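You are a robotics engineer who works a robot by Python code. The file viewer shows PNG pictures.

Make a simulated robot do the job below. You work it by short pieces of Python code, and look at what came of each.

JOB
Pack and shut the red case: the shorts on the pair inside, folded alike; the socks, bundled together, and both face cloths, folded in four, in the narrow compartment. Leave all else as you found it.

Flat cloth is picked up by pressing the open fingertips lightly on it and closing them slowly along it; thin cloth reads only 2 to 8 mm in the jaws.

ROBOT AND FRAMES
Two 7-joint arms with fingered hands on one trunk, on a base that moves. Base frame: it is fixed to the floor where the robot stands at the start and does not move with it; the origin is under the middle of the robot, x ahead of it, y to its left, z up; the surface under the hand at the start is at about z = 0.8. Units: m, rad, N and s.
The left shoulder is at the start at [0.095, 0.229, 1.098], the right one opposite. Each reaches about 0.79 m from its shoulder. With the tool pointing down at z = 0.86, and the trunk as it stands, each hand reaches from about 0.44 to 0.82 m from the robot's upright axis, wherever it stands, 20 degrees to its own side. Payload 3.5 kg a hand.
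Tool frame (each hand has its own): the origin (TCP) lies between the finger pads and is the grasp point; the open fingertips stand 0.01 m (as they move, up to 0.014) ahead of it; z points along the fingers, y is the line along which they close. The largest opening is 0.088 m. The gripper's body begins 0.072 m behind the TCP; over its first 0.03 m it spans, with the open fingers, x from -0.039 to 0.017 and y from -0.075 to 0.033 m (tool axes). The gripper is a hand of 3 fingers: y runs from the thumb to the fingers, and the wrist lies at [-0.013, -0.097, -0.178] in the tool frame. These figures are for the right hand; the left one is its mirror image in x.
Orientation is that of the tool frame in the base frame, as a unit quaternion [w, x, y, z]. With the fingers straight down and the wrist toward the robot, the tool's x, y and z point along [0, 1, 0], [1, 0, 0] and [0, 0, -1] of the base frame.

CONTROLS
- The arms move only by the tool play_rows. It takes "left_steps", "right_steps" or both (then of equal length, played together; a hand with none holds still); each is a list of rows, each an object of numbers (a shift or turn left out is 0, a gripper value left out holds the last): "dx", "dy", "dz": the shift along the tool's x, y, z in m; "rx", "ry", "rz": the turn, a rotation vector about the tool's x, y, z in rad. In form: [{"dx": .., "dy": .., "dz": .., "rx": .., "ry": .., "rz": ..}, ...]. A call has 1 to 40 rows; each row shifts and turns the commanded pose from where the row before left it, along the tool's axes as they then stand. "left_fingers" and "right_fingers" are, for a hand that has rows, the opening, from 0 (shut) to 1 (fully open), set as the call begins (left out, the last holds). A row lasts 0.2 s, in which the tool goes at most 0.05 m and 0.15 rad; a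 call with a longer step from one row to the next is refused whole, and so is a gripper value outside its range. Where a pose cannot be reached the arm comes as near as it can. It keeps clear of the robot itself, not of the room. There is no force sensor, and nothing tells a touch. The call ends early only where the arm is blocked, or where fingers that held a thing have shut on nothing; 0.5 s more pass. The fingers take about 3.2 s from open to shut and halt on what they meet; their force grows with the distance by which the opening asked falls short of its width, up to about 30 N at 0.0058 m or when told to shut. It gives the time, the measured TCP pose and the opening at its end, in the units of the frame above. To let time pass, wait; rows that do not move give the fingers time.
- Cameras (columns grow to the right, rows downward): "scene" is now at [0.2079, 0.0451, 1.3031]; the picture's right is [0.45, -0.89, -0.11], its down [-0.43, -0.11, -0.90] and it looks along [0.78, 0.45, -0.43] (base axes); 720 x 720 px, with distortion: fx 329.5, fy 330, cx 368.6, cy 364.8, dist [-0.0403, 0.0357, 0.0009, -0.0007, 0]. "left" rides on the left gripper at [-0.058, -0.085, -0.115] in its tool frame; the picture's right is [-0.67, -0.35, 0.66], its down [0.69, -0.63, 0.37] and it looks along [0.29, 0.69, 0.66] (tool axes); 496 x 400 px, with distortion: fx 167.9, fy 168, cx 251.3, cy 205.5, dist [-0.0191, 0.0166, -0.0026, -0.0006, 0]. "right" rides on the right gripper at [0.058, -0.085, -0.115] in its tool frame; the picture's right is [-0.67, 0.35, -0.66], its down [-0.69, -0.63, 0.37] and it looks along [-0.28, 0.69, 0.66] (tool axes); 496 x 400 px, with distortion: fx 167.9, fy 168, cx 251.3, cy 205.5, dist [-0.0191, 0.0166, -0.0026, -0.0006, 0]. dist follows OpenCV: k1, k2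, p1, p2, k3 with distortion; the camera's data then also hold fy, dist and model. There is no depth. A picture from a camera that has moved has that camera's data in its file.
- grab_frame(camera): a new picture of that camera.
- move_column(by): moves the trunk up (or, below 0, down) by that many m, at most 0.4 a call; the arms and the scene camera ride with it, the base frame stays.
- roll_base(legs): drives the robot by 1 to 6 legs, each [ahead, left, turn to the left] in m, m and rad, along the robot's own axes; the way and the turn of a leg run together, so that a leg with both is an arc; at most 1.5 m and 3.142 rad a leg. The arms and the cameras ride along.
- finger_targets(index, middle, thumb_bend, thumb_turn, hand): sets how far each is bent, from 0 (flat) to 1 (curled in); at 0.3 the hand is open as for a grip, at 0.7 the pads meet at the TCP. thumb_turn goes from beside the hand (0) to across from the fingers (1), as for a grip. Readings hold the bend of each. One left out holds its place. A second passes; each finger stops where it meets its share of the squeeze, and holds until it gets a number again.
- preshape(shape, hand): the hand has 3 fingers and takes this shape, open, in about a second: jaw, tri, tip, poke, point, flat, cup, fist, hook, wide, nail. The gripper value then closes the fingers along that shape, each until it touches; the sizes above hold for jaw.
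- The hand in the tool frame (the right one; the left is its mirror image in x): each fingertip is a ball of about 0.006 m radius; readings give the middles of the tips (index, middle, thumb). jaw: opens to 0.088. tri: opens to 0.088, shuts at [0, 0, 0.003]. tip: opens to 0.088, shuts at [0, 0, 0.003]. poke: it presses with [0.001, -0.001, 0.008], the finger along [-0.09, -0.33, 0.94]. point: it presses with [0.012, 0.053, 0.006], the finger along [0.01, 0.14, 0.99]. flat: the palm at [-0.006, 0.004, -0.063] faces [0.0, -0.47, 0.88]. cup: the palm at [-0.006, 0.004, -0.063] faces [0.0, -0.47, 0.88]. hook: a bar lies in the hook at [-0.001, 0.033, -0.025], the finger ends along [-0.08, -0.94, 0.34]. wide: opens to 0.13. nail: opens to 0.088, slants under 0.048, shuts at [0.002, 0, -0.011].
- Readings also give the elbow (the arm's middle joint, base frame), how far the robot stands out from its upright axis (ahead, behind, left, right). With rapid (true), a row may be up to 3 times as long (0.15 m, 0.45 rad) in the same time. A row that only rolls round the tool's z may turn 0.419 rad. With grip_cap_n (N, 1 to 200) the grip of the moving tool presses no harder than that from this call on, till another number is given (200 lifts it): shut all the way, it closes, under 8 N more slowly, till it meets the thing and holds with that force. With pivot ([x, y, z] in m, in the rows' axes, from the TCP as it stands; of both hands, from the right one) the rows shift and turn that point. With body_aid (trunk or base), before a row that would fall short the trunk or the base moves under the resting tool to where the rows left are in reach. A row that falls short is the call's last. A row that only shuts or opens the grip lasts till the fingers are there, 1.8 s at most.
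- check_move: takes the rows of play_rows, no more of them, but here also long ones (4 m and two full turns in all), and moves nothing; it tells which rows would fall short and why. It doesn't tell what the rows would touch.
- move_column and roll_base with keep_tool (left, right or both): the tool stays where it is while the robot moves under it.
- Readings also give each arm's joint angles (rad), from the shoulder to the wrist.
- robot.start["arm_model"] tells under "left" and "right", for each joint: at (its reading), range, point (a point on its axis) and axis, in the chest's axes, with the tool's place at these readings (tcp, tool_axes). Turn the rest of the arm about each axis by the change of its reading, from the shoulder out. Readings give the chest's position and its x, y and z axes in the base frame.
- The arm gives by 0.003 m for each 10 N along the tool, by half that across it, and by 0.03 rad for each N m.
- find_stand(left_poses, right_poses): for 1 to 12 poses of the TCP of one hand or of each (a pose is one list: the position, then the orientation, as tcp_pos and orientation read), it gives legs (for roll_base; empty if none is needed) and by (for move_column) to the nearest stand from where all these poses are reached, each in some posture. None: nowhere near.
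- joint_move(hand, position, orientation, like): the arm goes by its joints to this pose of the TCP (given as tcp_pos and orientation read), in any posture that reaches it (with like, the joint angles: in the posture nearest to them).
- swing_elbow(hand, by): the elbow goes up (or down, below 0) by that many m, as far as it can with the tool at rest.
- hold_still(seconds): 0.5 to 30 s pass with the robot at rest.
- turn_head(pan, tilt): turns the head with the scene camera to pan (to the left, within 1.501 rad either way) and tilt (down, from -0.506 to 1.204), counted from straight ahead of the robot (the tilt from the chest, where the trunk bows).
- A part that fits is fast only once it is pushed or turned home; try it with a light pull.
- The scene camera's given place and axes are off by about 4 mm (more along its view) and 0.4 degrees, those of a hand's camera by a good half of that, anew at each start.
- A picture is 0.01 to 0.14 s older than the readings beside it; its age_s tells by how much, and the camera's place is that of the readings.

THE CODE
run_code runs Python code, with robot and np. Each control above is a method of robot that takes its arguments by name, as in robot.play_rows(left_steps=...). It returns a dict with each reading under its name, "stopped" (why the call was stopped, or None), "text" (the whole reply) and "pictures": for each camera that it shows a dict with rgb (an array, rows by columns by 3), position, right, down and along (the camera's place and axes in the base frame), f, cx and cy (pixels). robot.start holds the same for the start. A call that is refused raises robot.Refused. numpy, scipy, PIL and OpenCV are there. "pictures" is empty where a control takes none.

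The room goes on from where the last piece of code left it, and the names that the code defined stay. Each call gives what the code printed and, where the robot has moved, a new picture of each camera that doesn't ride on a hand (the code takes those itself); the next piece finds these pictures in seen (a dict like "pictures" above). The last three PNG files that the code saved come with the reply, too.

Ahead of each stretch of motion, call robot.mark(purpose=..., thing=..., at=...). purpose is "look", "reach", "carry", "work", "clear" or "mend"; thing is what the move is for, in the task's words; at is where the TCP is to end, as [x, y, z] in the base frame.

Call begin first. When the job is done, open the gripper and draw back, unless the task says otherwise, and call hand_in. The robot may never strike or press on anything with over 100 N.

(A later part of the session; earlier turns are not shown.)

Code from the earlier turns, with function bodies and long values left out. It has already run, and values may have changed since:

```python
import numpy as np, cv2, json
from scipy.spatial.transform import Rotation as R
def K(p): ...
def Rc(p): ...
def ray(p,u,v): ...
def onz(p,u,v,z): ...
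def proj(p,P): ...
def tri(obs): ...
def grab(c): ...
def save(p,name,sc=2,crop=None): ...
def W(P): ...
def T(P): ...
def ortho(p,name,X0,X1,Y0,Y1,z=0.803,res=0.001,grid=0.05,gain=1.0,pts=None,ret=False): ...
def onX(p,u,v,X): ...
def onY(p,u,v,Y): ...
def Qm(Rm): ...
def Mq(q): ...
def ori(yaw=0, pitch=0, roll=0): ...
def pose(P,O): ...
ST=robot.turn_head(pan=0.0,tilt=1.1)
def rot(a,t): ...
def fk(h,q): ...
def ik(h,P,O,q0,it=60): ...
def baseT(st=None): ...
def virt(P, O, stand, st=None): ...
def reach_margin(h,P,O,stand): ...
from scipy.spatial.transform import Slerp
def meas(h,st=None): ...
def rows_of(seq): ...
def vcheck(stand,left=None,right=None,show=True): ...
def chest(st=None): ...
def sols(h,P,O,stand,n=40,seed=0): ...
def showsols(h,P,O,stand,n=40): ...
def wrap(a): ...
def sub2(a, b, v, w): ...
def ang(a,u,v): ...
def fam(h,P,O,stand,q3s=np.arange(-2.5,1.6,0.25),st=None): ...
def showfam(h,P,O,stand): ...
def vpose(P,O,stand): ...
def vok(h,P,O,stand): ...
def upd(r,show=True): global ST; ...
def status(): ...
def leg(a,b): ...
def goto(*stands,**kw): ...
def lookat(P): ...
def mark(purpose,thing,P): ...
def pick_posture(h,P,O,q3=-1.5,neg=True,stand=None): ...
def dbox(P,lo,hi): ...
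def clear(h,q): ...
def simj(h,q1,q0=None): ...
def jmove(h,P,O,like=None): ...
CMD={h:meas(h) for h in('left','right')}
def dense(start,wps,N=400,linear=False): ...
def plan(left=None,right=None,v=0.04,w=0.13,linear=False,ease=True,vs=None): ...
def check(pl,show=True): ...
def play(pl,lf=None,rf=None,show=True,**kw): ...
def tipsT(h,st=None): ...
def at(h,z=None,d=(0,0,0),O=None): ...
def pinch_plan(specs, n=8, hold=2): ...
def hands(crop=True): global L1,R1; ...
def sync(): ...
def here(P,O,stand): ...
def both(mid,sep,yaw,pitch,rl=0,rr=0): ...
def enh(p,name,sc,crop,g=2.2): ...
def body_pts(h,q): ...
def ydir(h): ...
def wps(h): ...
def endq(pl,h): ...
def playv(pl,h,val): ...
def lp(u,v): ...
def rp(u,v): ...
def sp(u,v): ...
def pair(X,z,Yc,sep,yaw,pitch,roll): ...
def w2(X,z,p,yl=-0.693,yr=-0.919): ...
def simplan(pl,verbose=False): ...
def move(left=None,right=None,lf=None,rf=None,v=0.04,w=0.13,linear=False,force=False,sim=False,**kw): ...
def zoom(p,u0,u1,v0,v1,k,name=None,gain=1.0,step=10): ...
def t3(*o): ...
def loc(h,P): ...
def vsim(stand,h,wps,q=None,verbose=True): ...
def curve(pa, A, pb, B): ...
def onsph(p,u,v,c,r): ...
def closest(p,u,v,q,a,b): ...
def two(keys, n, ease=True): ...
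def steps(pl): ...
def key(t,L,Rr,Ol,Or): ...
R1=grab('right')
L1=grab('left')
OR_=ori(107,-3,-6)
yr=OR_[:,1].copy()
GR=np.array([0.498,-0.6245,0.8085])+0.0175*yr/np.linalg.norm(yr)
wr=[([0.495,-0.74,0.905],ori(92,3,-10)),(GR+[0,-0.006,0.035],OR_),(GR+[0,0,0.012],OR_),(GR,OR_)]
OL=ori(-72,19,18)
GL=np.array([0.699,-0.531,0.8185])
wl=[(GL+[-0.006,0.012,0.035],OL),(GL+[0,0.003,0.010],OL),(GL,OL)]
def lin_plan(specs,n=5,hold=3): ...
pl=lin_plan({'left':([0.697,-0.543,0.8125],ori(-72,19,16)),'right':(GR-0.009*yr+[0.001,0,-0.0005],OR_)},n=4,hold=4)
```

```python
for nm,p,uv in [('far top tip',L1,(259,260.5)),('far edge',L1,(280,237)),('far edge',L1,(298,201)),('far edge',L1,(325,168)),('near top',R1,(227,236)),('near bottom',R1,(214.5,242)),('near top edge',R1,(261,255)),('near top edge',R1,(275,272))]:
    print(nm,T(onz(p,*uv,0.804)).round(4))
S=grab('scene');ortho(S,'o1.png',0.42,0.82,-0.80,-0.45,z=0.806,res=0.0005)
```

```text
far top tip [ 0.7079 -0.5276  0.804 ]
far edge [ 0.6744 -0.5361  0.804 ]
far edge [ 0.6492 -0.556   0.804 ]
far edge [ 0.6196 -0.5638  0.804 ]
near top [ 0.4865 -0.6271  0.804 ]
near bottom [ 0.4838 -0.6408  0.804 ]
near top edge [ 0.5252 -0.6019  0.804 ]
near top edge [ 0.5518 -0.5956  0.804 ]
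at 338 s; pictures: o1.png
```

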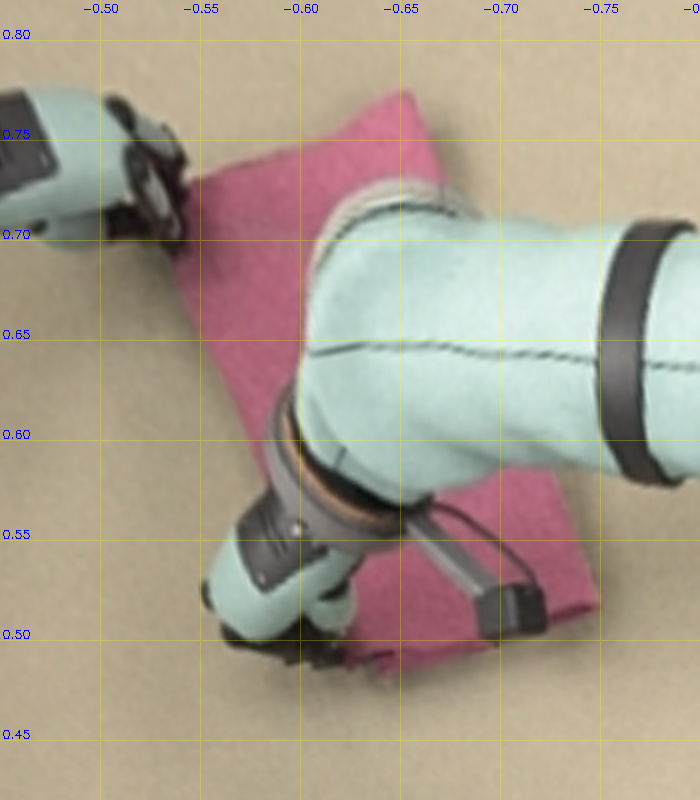

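```python
n_=np.array([0.37,-0.929,0])
OL=ori(-68,6,17);GL=np.array([0.701,-0.553,0.811])
OR_=ori(110,-4,-6);GR=np.array([0.513,-0.6325,0.8086])
mark('mend','pink face cloth',GL)
pl={}
for h,G,O in (('left',GL,OL),('right',GR,OR_)):
    p0,o0=CMD[h];sl=Slerp([0,1],R.from_matrix([o0,O]));seq=[CMD[h]]
    for a,up in zip([0,0.1,0.35,0.65,0.9,1,1,1],[0.008,0.017,0.021,0.021,0.017,0.011,0.004,0]):
        seq.append((p0+(G-p0)*a+[0,0,up],sl(a).as_matrix()))
    pl[h]=seq
assert simplan(pl,True) and check(pl)
play(pl,lf=0.029,rf=0.029)
print(tipsT('left'));print(tipsT('right'));print(ST['left_fingertips'],ST['right_fingertips'])
hands()
```

```text
left rows 8 clear {'lid': 0.317, 'case': 0.267, 'wall': 0.35, 'tab': 0.067} err 0.0001 q4max 1.11 q [ 0.73  0.73 -0.79  1.06  1.87 -0.78 -1.12]
right rows 8 clear {'lid': 0.557, 'case': 0.475, 'wall': 0.484, 'tab': 0.091} err 0.0001 q4max 1.07 q [ 1.14  0.   -1.35  0.96  1.75 -0.97 -0.7 ]
['every row is in reach']
left [ 0.6991 -0.5541  0.8131] err mm [-1.9 -1.1  2.1] rot 0.002 w 0.0281 elb [ 0.35 -0.39  1.07] q [ 0.73  0.76 -0.82  1.11  1.86 -0.75 -1.09]
right [ 0.5103 -0.6332  0.8138] err mm [-2.7 -0.7  5.2] rot 0.011 w 0.0275 elb [ 0.42 -0.97  1.08] q [ 1.14  0.02 -1.35  1.01  1.74 -0.98 -0.66]
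[[ 0.703  -0.5734  0.8097]
 [ 0.7158 -0.5691  0.8146]
 [ 0.6917 -0.5346  0.8095]]
[[ 0.4996 -0.6173  0.8089]
 [ 0.5122 -0.6112  0.8105]
 [ 0.5186 -0.6536  0.812 ]]
[[-0.005, 0.0189, 0.0041], [0.0093, 0.0202, 0.0035], [0.0001, -0.0211, 0.0015]] [[0.0049, 0.0189, 0.0033], [-0.0091, 0.0201, 0.003], [-0.0004, -0.0219, 0.0032]]
at 340 s; pictures: scene, hands.png
```

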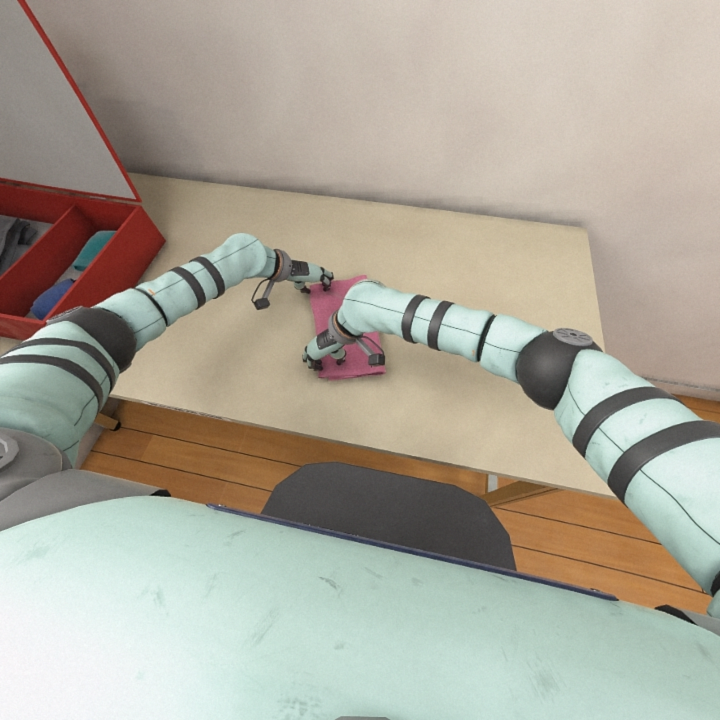

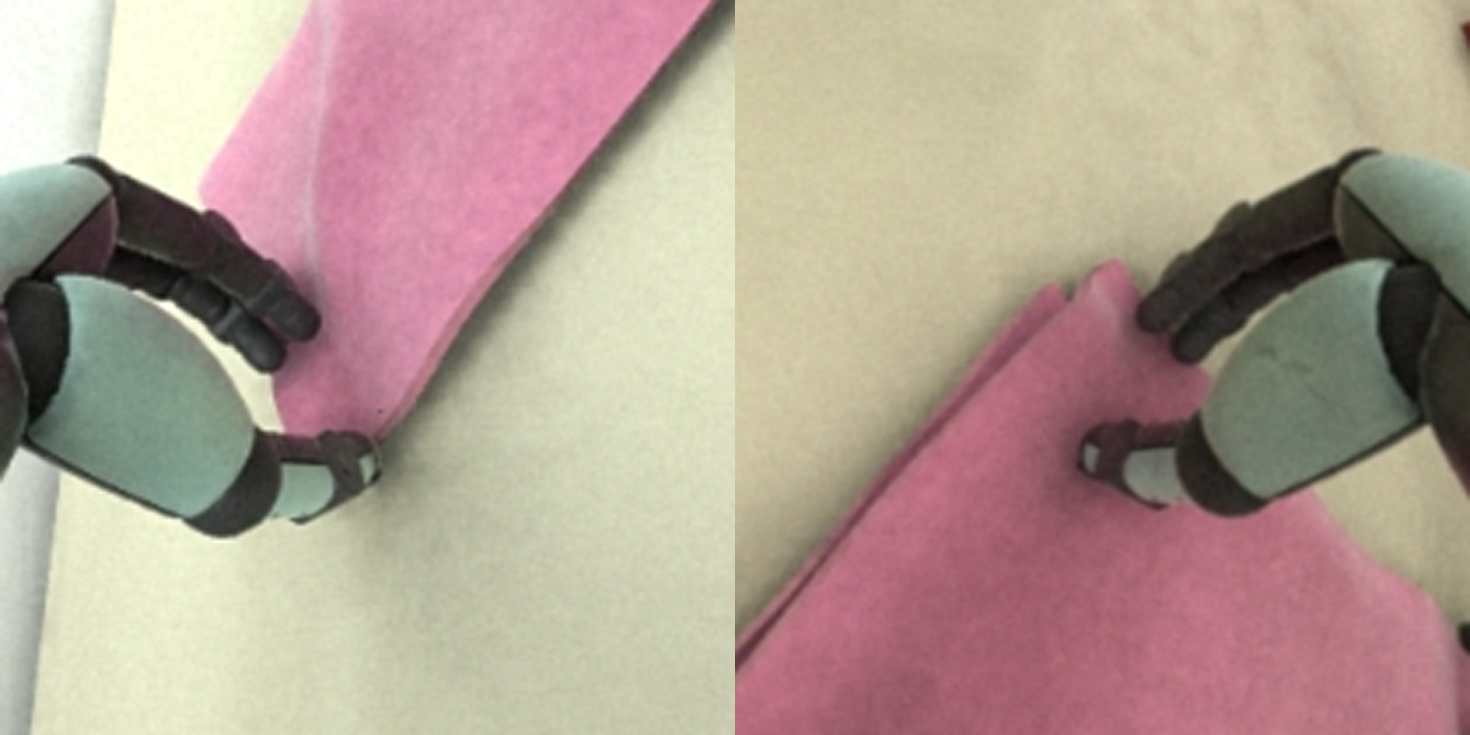

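```python
pl=lin_plan({'left':(GL+0.008*n_+[0,0,-0.001],OL),'right':(GR+0.008*n_+[0,0,-0.0005],OR_)},n=5,hold=3)
play(pl,lf=0.0,rf=0.0);print(ST['left_fingertips'],ST['right_fingertips'])
hands()
```

```text
left [ 0.7019 -0.5619  0.8133] err mm [-2.1 -1.5  3.3] rot 0.002 w 0.0 elb [ 0.36 -0.4   1.07] q [ 0.74  0.75 -0.83  1.1   1.85 -0.75 -1.07]
right [ 0.5124 -0.6403  0.8139] err mm [-3.5 -0.4  5.8] rot 0.008 w 0.0 elb [ 0.42 -0.97  1.08] q [ 1.13  0.05 -1.35  1.03  1.74 -0.98 -0.66]
[[-0.0054, -0.0024, 0.0015], [0.0095, -0.0018, 0.0011], [0.0006, 0.002, -0.0006]] [[0.0054, 0.0002, 0.0022], [-0.0089, 0.001, 0.003], [-0.0011, -0.0114, 0.002]]
at 343 s; pictures: scene, hands.png
```

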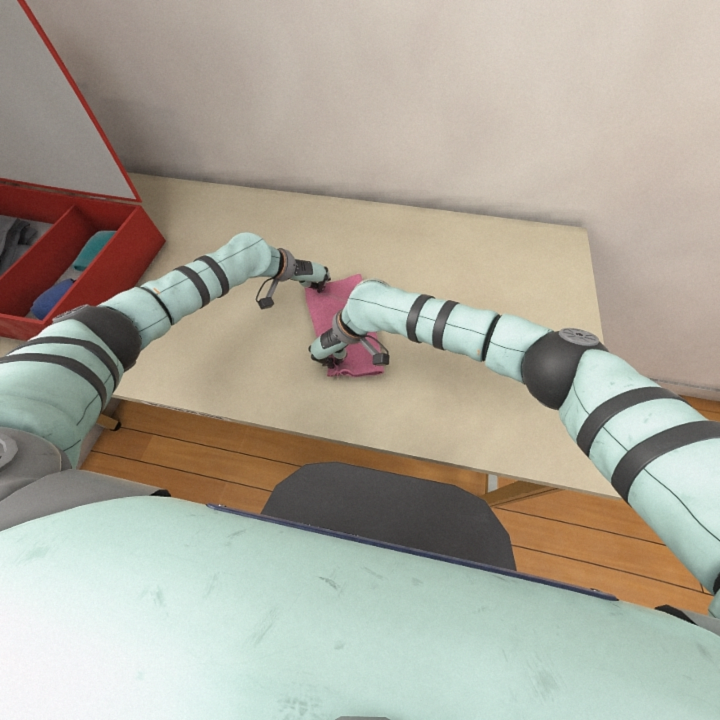

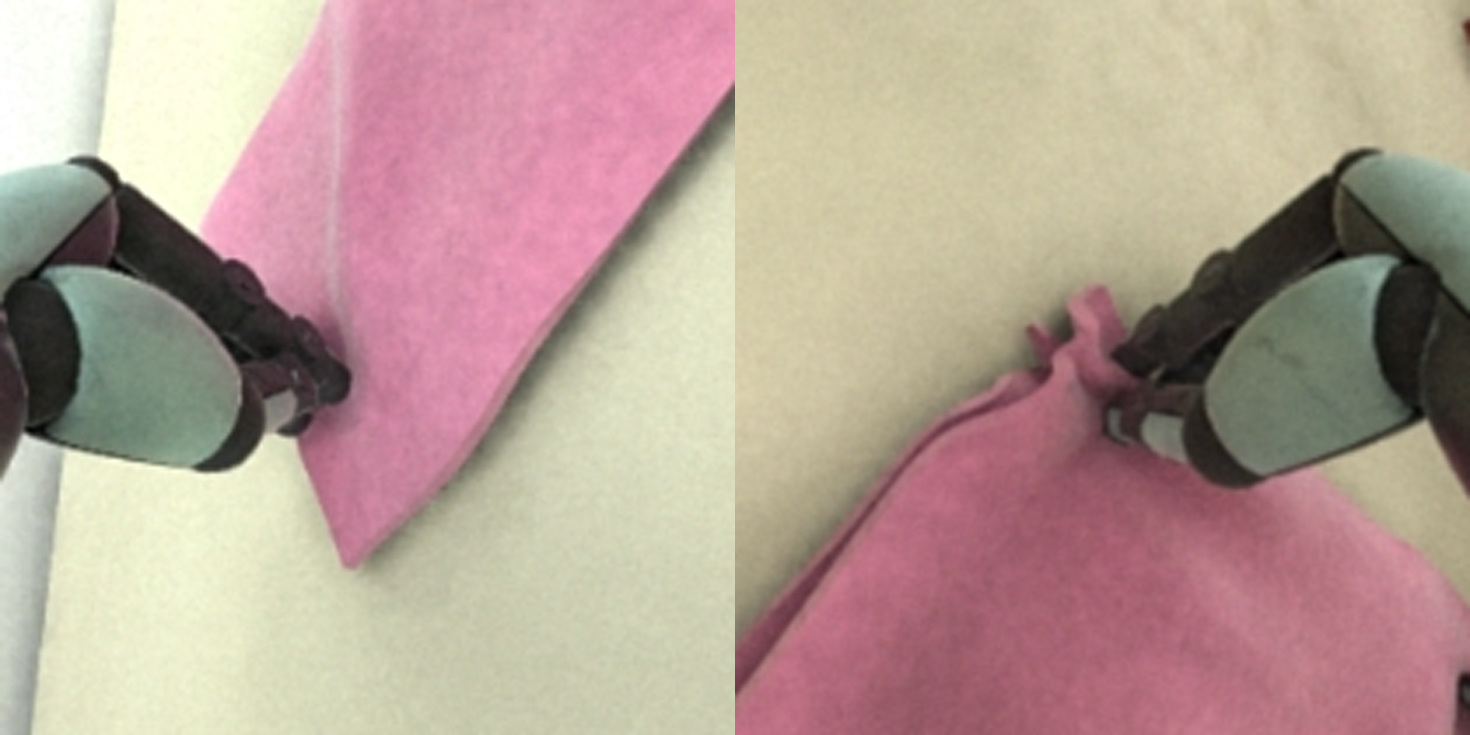

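```python
tip=T(onz(L1,270,292.3,0.803));e2=T(onz(L1,170+520/3.5,130+372/3.5,0.803));e3=T(onz(L1,170+650/3.5,130+195/3.5,0.803));f2=T(onz(L1,170+297/3.5,130+440/3.5,0.803))
print(tip,e2,e3,f2)
u_=(tip-e3);u_/=np.linalg.norm(u_);n_=np.array([u_[1],-u_[0],0]);print(u_,n_)
yaw=np.degrees(np.arctan2(n_[1],n_[0]))
OL=ori(yaw,10,14);GL=tip-0.021*u_+(0.003+0.0225)*n_+[0.002,0.001,0];GL[2]=0.8095;print(yaw,GL)
p0,o0=CMD['left'];sl=Slerp([0,1],R.from_matrix([o0,OL]));seq=[CMD['left']]
for a,up in zip([0,0.1,0.35,0.65,0.9,1,1,1],[0.008,0.016,0.019,0.019,0.016,0.011,0.004,0]):
    seq.append((p0+(GL-p0)*a+[0,0,up],sl(a).as_matrix()))
pl={'left':seq};assert simplan(pl,True) and check(pl)
play(pl,lf=0.034)
print(tipsT('left'));print(ST['left_fingertips'])
hands()
```

```text
[ 0.7061 -0.5168  0.803 ] [ 0.6474 -0.5436  0.803 ] [ 0.6149 -0.5617  0.803 ] [ 0.7239 -0.5512  0.803 ]
[0.8969 0.4423 0.    ] [ 0.4423 -0.8969  0.    ]
-63.749084162241836 [ 0.7005 -0.5479  0.8095]
left rows 8 clear {'lid': 0.348, 'case': 0.287, 'wall': 0.347, 'tab': 0.072} err 0.0001 q4max 1.1 q [ 0.71  0.73 -0.76  1.02  1.96 -0.76 -1.15]
['every row is in reach']
left [ 0.6977 -0.5484  0.8139] err mm [-2.8 -0.5  4.4] rot 0.006 w 0.0329 elb [ 0.35 -0.39  1.06] q [ 0.7   0.76 -0.77  1.08  1.93 -0.76 -1.09]
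[[ 0.7046 -0.5718  0.8131]
 [ 0.7164 -0.5645  0.8175]
 [ 0.6891 -0.5288  0.8083]]
[[-0.0052, 0.0235, 0.0037], [0.0093, 0.023, 0.0026], [0.0004, -0.022, 0.0021]]
at 345 s; pictures: scene, hands.png
```

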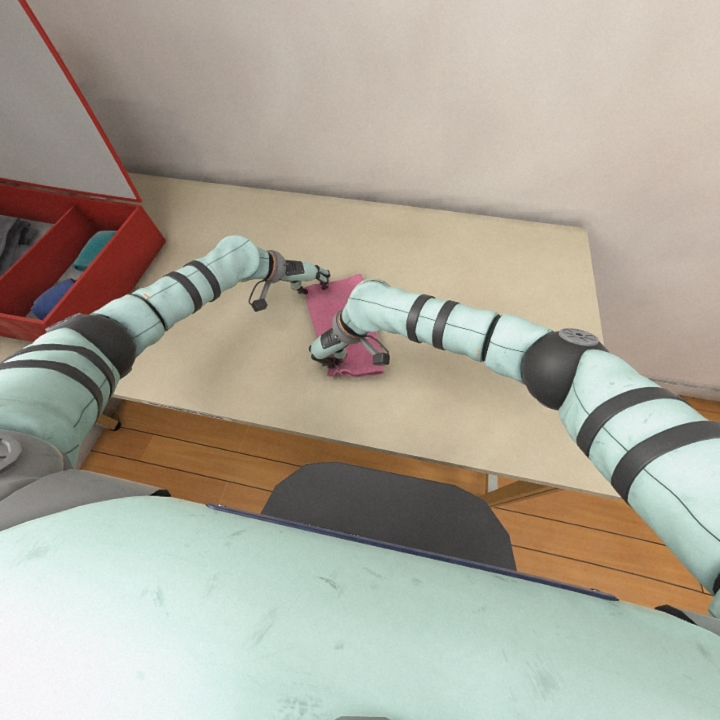

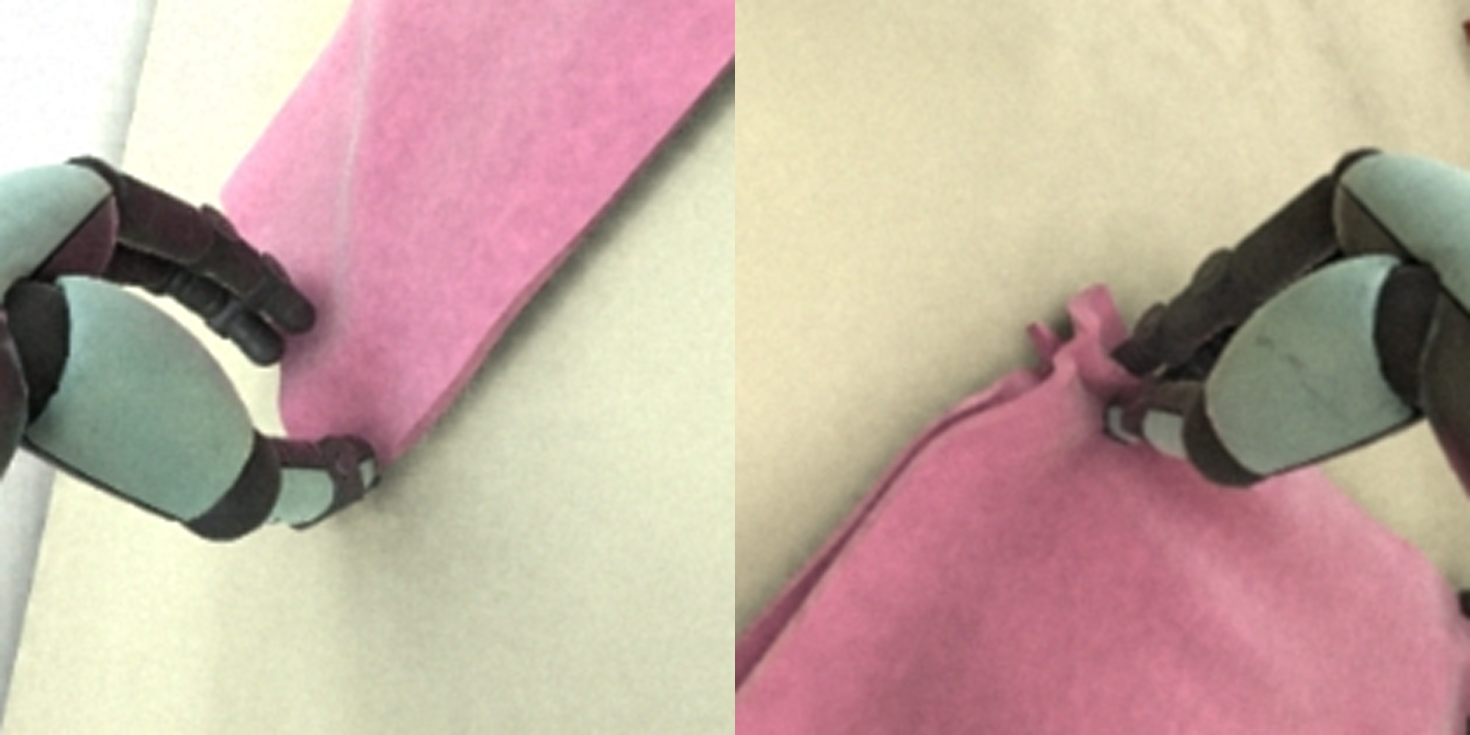

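```python
p0=CMD['left'][0].copy()
pl={'left':[CMD['left'],(np.r_[p0[:2],0.8085],ori(yaw,6.5,13))]}
play(pl,show=False)
seq=[CMD['left']]
for a,pt in zip([0.15,0.35,0.55,0.75,0.92,1,1,1,1],[7,7.5,8.5,10,12,13,13,13,13]):
    seq.append((np.r_[p0[:2]+0.014*a*n_[:2],0.8085+0.0012*a],ori(yaw,pt,13)))
play({'left':seq},lf=0.0);print(ST['left_fingertips'],ST['right_fingertips'])
hands()
```

```text
left [ 0.7048 -0.5611  0.8139] err mm [-1.9 -0.7  4.2] rot 0.004 w 0.0 elb [ 0.35 -0.4   1.06] q [ 0.7   0.7  -0.72  1.03  1.99 -0.78 -1.17]
[[-0.0045, 0.0022, 0.0033], [0.0093, 0.003, 0.005], [0.0024, -0.0107, 0.0028]] [[0.0054, 0.002, 0.0032], [-0.0089, 0.001, 0.003], [-0.0005, -0.0104, 0.0014]]
at 348 s; pictures: scene, hands.png
```

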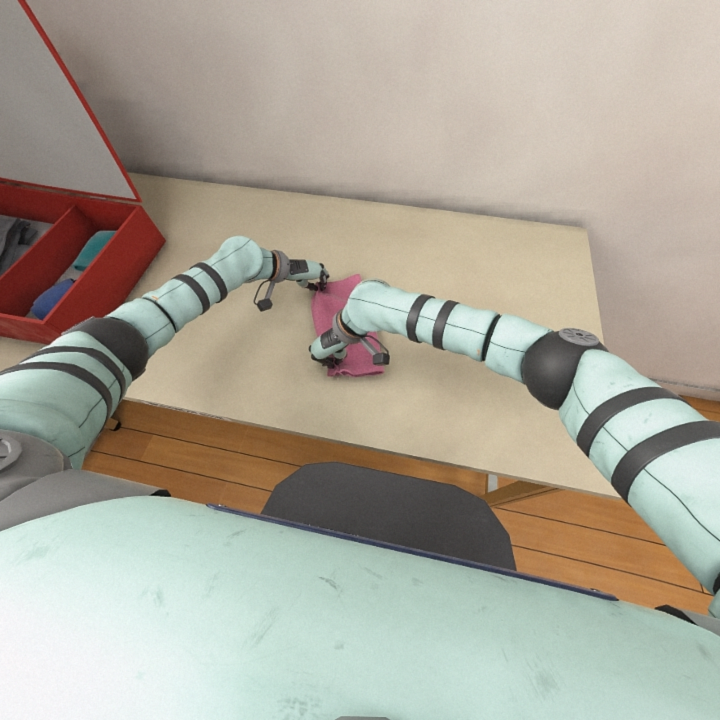

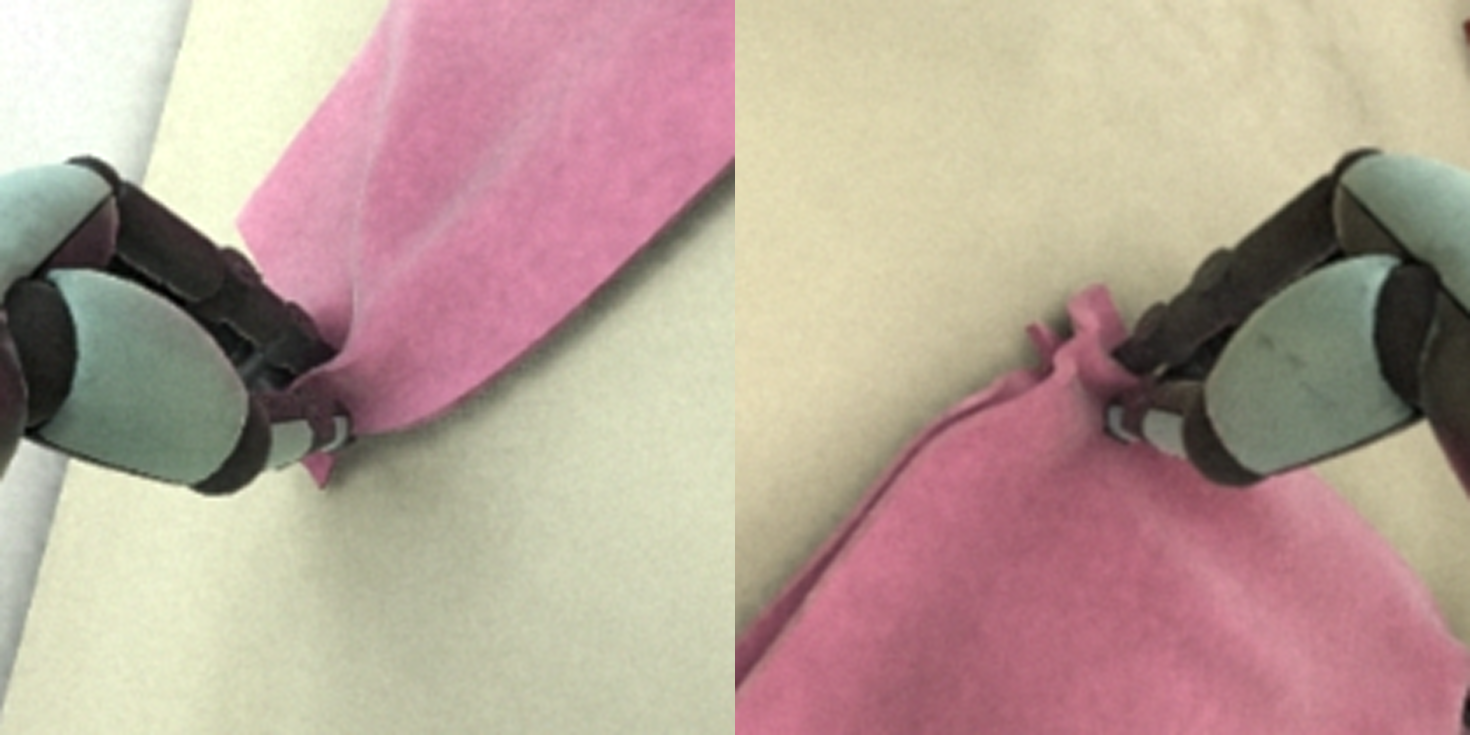

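```python
L0=CMD['left'][0].copy();R0_=CMD['right'][0].copy();print(np.linalg.norm(L0-R0_))
n2=np.array([0.38,-0.925,0])
mark('mend','pink face cloth',L0+0.11*n2+[0,0,0.09])
k=[key(1,L0+0.004*n2+[0,0,0.02],R0_+0.004*n2+[0,0,0.02],ori(-65,11,16),ori(110,-4,-8)),key(2,L0+0.018*n2+[0,0,0.045],R0_+0.018*n2+[0,0,0.045],ori(-67,8,18),ori(110,-3,-10))]
pl=two(k,5);assert simplan(pl,True) and check(pl);play(pl)
print(ST['left_fingertips'],ST['right_fingertips'])
hands(False)
```

```text
0.20663524775813769
left rows 5 clear {'lid': 0.351, 'case': 0.294, 'wall': 0.34, 'tab': 0.073} err 0.0001 q4max 1.17 q [ 0.79  0.78 -0.84  1.17  1.8  -0.74 -0.94]
right rows 5 clear {'lid': 0.568, 'case': 0.498, 'wall': 0.482, 'tab': 0.095} err 0.0001 q4max 1.23 q [ 1.17  0.18 -1.34  1.23  1.69 -0.96 -0.57]
['every row is in reach']
left [ 0.712  -0.5779  0.8555] err mm [-1.5 -0.8  0.8] rot 0.007 w 0.0 elb [ 0.36 -0.39  1.09] q [ 0.8   0.82 -0.88  1.23  1.79 -0.71 -0.9 ]
right [ 0.5207 -0.6576  0.8562] err mm [-2.1 -1.   3.1] rot 0.006 w 0.0 elb [ 0.44 -1.01  1.1 ] q [ 1.18  0.2  -1.34  1.29  1.66 -0.97 -0.54]
[[-0.0045, 0.0022, 0.0033], [0.0108, 0.0011, 0.0052], [0.0013, -0.0091, 0.0022]] [[0.0054, 0.002, 0.0032], [-0.0089, 0.001, 0.003], [-0.0005, -0.0104, 0.0014]]
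at 349 s; pictures: scene, hands.png
```

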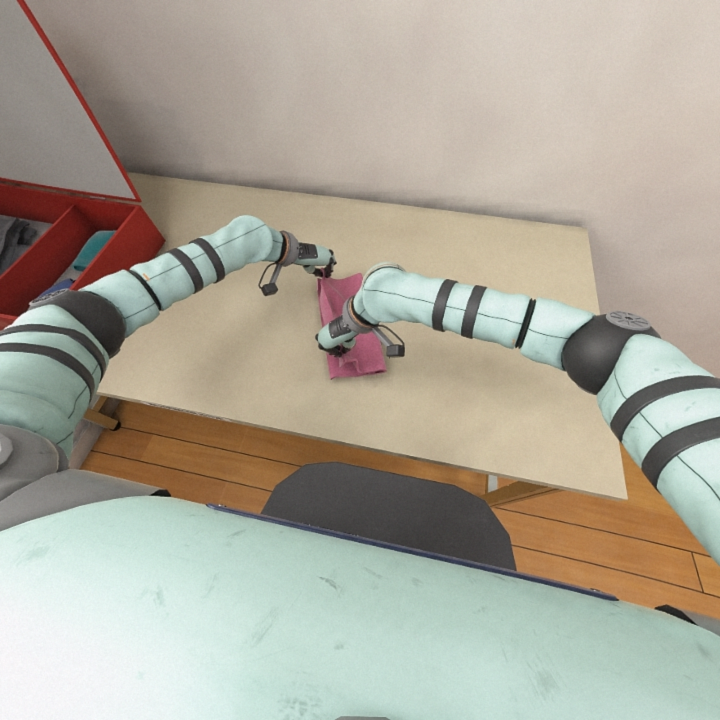

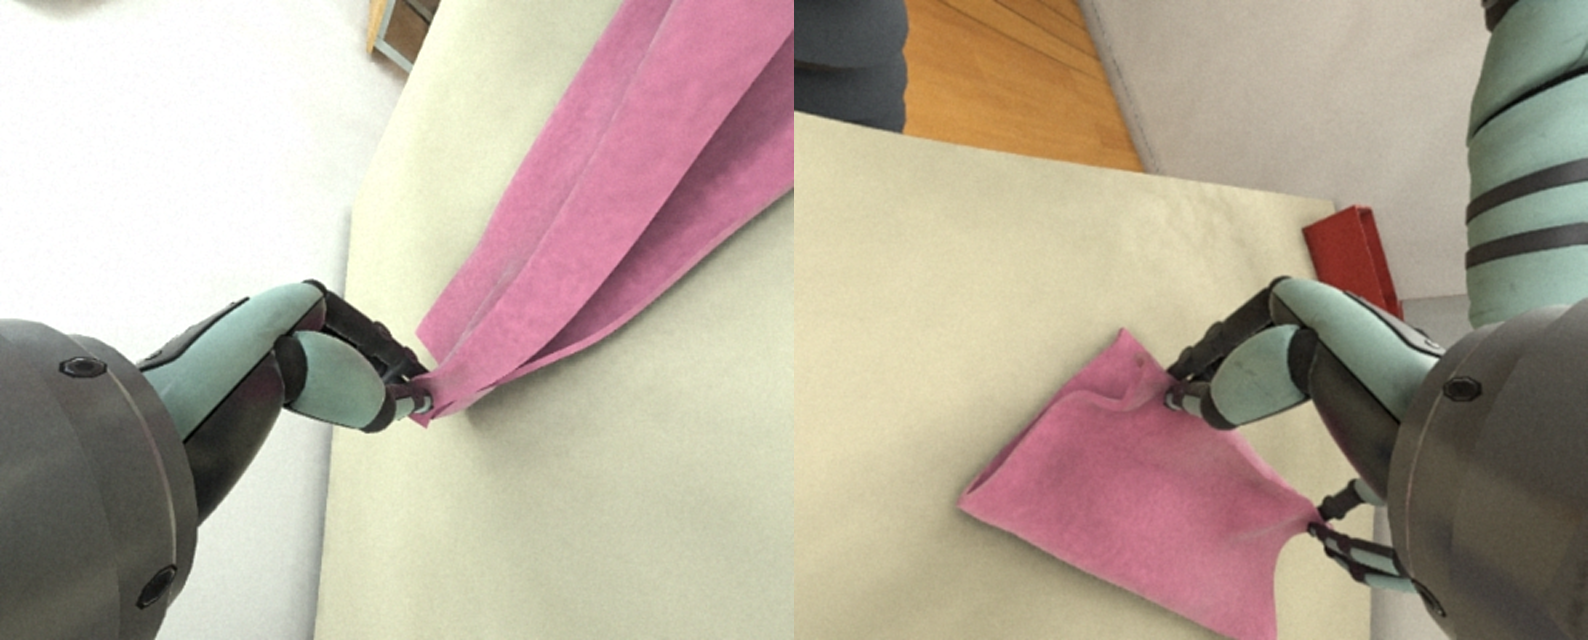

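```python
S=grab('scene');L1=grab('left');R1=grab('right')
zoom(L1,235,400,170,285,7,'a.png',1.3);zoom(R1,170,350,190,400,5,'b.png',1.2);zoom(S,300,400,250,390,7,'c.png',1.3);None
```

```text
at 349 s; pictures: a.png, b.png, c.png
```

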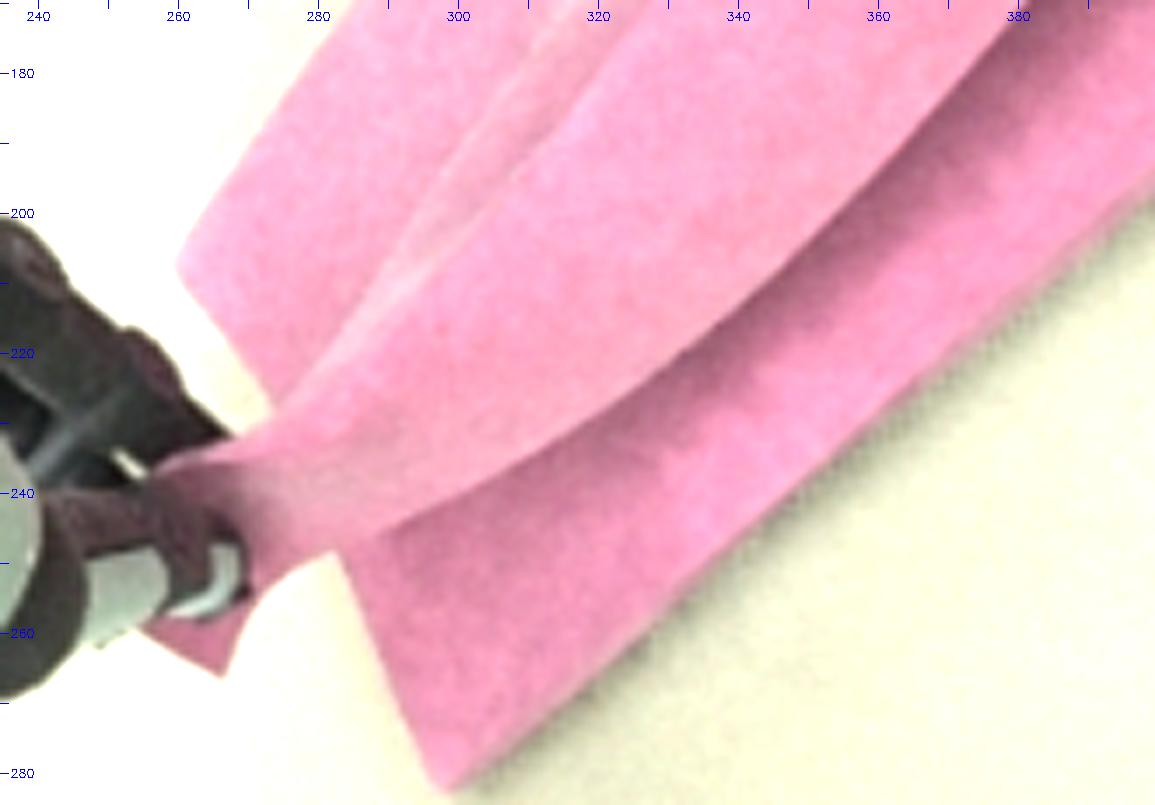

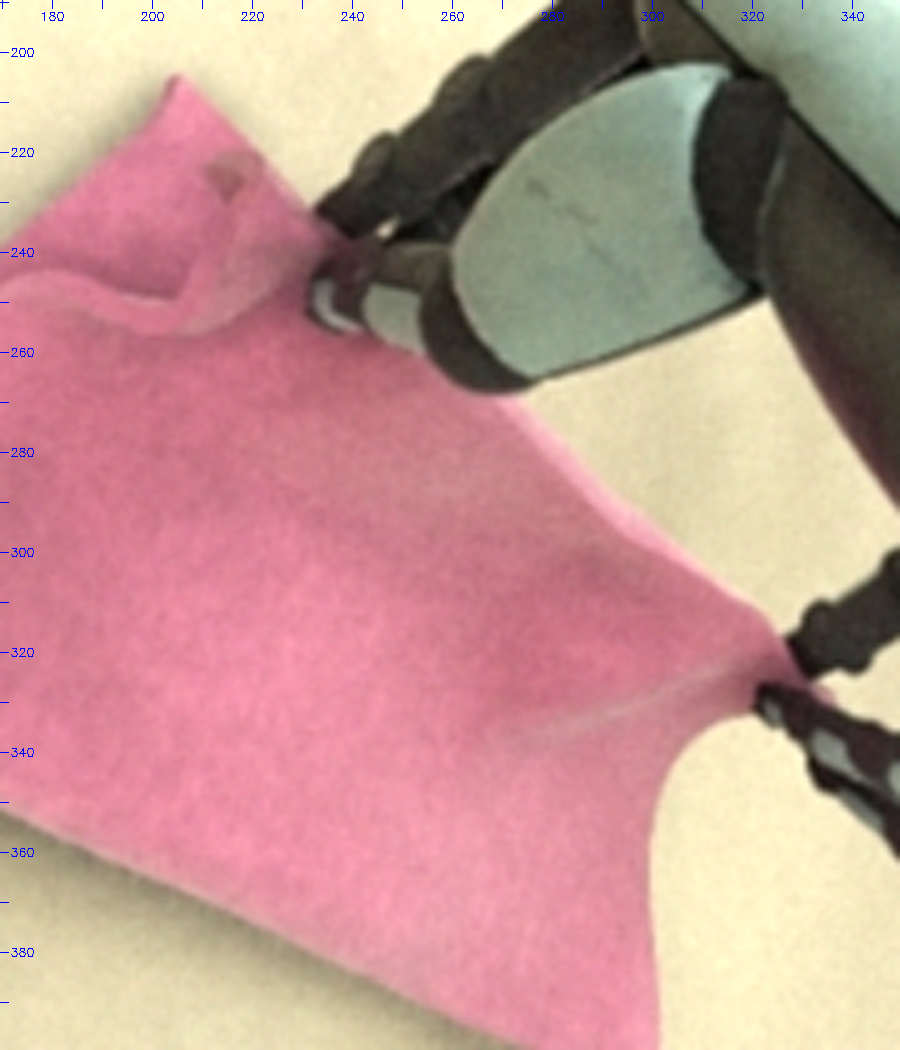

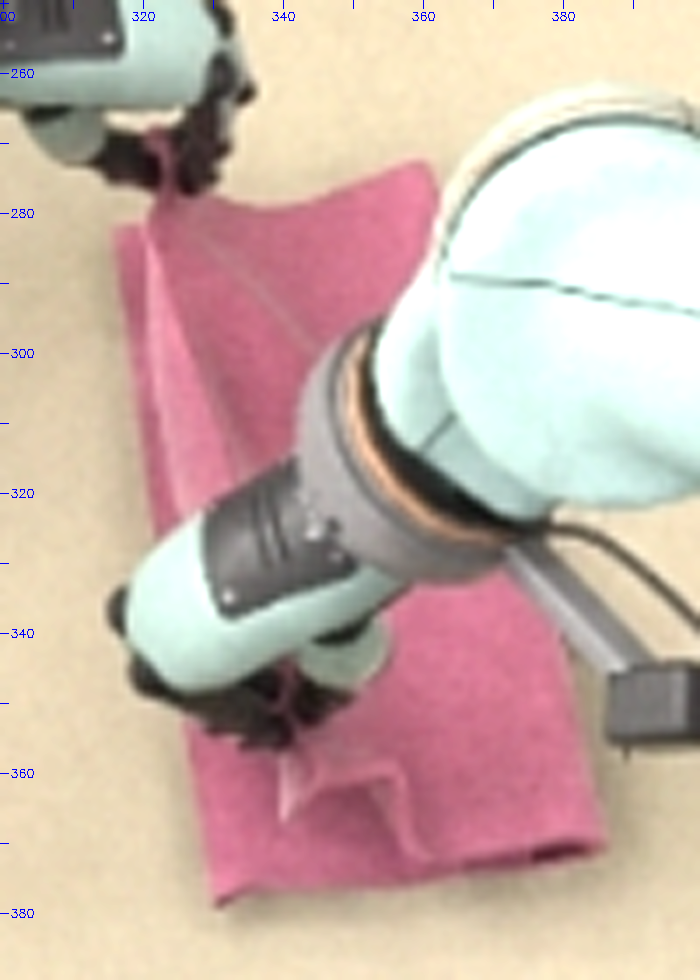

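```python
def bcorners(far,near):
    u=far-near;u[2]=0;Lw=np.linalg.norm(u);u/=Lw;n=np.array([u[1],-u[0],0]);print('far',far.round(4),'near',near.round(4),'len',round(Lw,4),'u',u.round(3));return u,n
far=T(onz(L1,298,283,0.803));near=T(onz(R1,205,204.5,0.803));print(T(onz(S,316,282,0.804)),T(onz(S,330,379.3,0.804)))
u_,n_=bcorners(far,near);yw=np.degrees(np.arctan2(n_[1],n_[0]))
def PP(d,z,dn=0): 
    a=far-0.024*u_+d*n_+[0.002,0.001,0];b=near+0.027*u_+(d+dn)*n_+[0.002,0.001,0];a[2]=z;b[2]=z-0.002;return a,b
k=[key(1,*PP(0.085,0.882),ori(yw,3,22),ori(yw+178,0,-12)),key(2.2,*PP(0.155,0.885),ori(yw,-4,26),ori(yw+176,4,-14))]
pl=two(k,8);steps(pl);assert simplan(pl,True) and check(pl);play(pl)
S=grab('scene');hands(False);ortho(S,'o1.png',0.42,0.85,-0.83,-0.45,z=0.804,res=0.0005)
```

```text
[ 0.7301 -0.5397  0.804 ] [ 0.4817 -0.6405  0.804 ]
far [ 0.724  -0.5416  0.803 ] near [ 0.4833 -0.6425  0.803 ] len 0.261 u [0.922 0.387 0.   ]
left max step 0.022 0.041
right max step 0.022 0.025
left rows 8 clear {'lid': 0.386, 'case': 0.302, 'wall': 0.293, 'tab': 0.125} err 0.0002 q4max 1.22 q [ 1.11  0.53 -1.1   1.03  1.33 -0.79 -0.42]
right rows 8 clear {'lid': 0.591, 'case': 0.526, 'wall': 0.444, 'tab': 0.139} err 0.0001 q4max 1.48 q [ 1.04  0.55 -1.18  1.48  1.85 -0.96 -0.85]
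['every row is in reach']
left [ 0.7625 -0.6939  0.8854] err mm [-1.2 -1.1  0.4] rot 0.003 w 0.0 elb [ 0.43 -0.48  1.12] q [ 1.1   0.54 -1.08  1.07  1.3  -0.82 -0.38]
right [ 0.5684 -0.7748  0.8859] err mm [-1.7 -0.7  2.9] rot 0.008 w 0.0 elb [ 0.42 -1.13  1.11] q [ 1.05  0.56 -1.2   1.5   1.86 -0.95 -0.83]
at 352 s; pictures: scene, hands.png, o1.png
```

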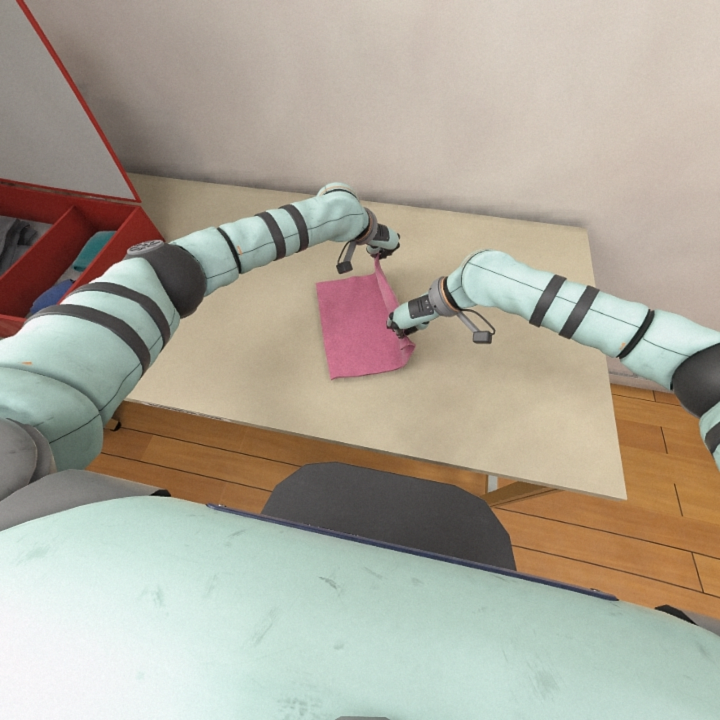

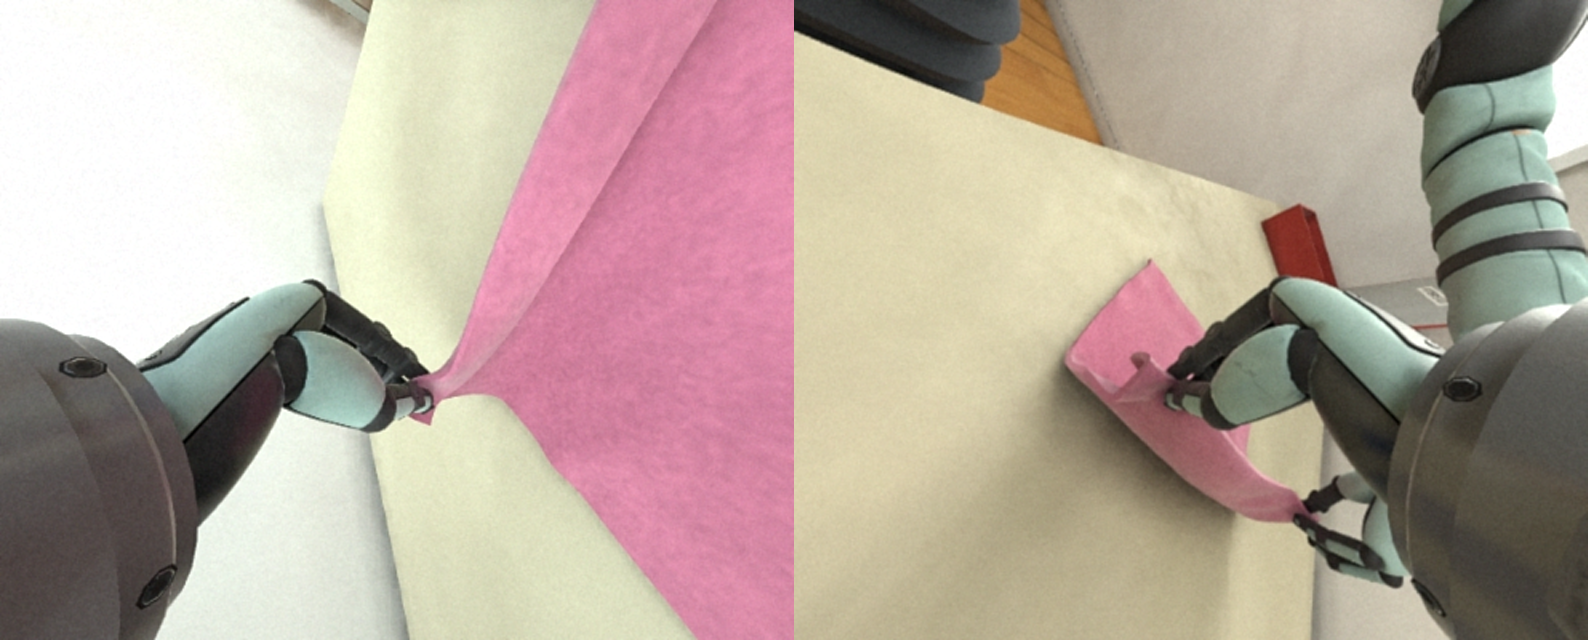

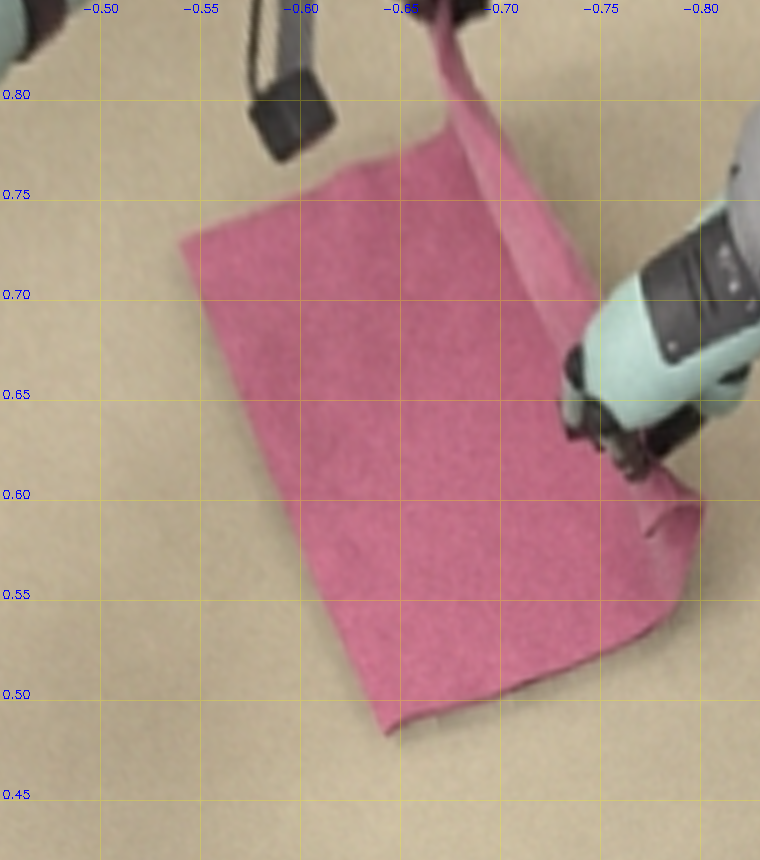

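```python
k=[key(1,*PP(0.105,0.882),ori(yw,2,23),ori(yw+177,0,-12)),key(1.9,*PP(0.058,0.858,-0.003),ori(yw,8,19),ori(yw+178,-5,-10)),key(2.6,*PP(0.041,0.826,-0.004),ori(yw,12,17),ori(yw+178,-9,-9))]
pl=two(k,11);steps(pl);assert simplan(pl,True) and check(pl)
mark('mend','pink face cloth',pl['left'][-1][0]);play(pl)
S=grab('scene');hands(False);ortho(S,'o1.png',0.42,0.85,-0.83,-0.45,z=0.808,res=0.0005);print(ST['left_fingertips'],ST['right_fingertips'])
```

```text
left max step 0.018 0.039
right max step 0.019 0.03
left rows 11 clear {'lid': 0.373, 'case': 0.308, 'wall': 0.296, 'tab': 0.084} err 0.0002 q4max 1.19 q [ 0.76  0.68 -0.78  1.02  1.95 -0.73 -1.18]
right rows 11 clear {'lid': 0.584, 'case': 0.517, 'wall': 0.446, 'tab': 0.111} err 0.0001 q4max 1.47 q [ 1.19  0.12 -1.41  1.14  1.67 -0.99 -0.56]
['every row is in reach']
left [ 0.7184 -0.5882  0.8264] err mm [-1.3 -0.6  0.4] rot 0.006 w 0.0 elb [ 0.36 -0.41  1.06] q [ 0.75  0.69 -0.78  1.06  1.91 -0.73 -1.14]
right [ 0.5218 -0.6663  0.8273] err mm [-2.7 -1.1  3.3] rot 0.012 w 0.0 elb [ 0.43 -1.    1.1 ] q [ 1.18  0.14 -1.4   1.19  1.66 -1.   -0.54]
[[-0.0049, 0.0024, 0.0031], [0.0108, 0.0011, 0.0052], [0.0013, -0.0091, 0.0022]] [[0.0054, 0.002, 0.0032], [-0.0089, 0.001, 0.003], [-0.0005, -0.0104, 0.0014]]
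at 356 s; pictures: scene, hands.png, o1.png
```

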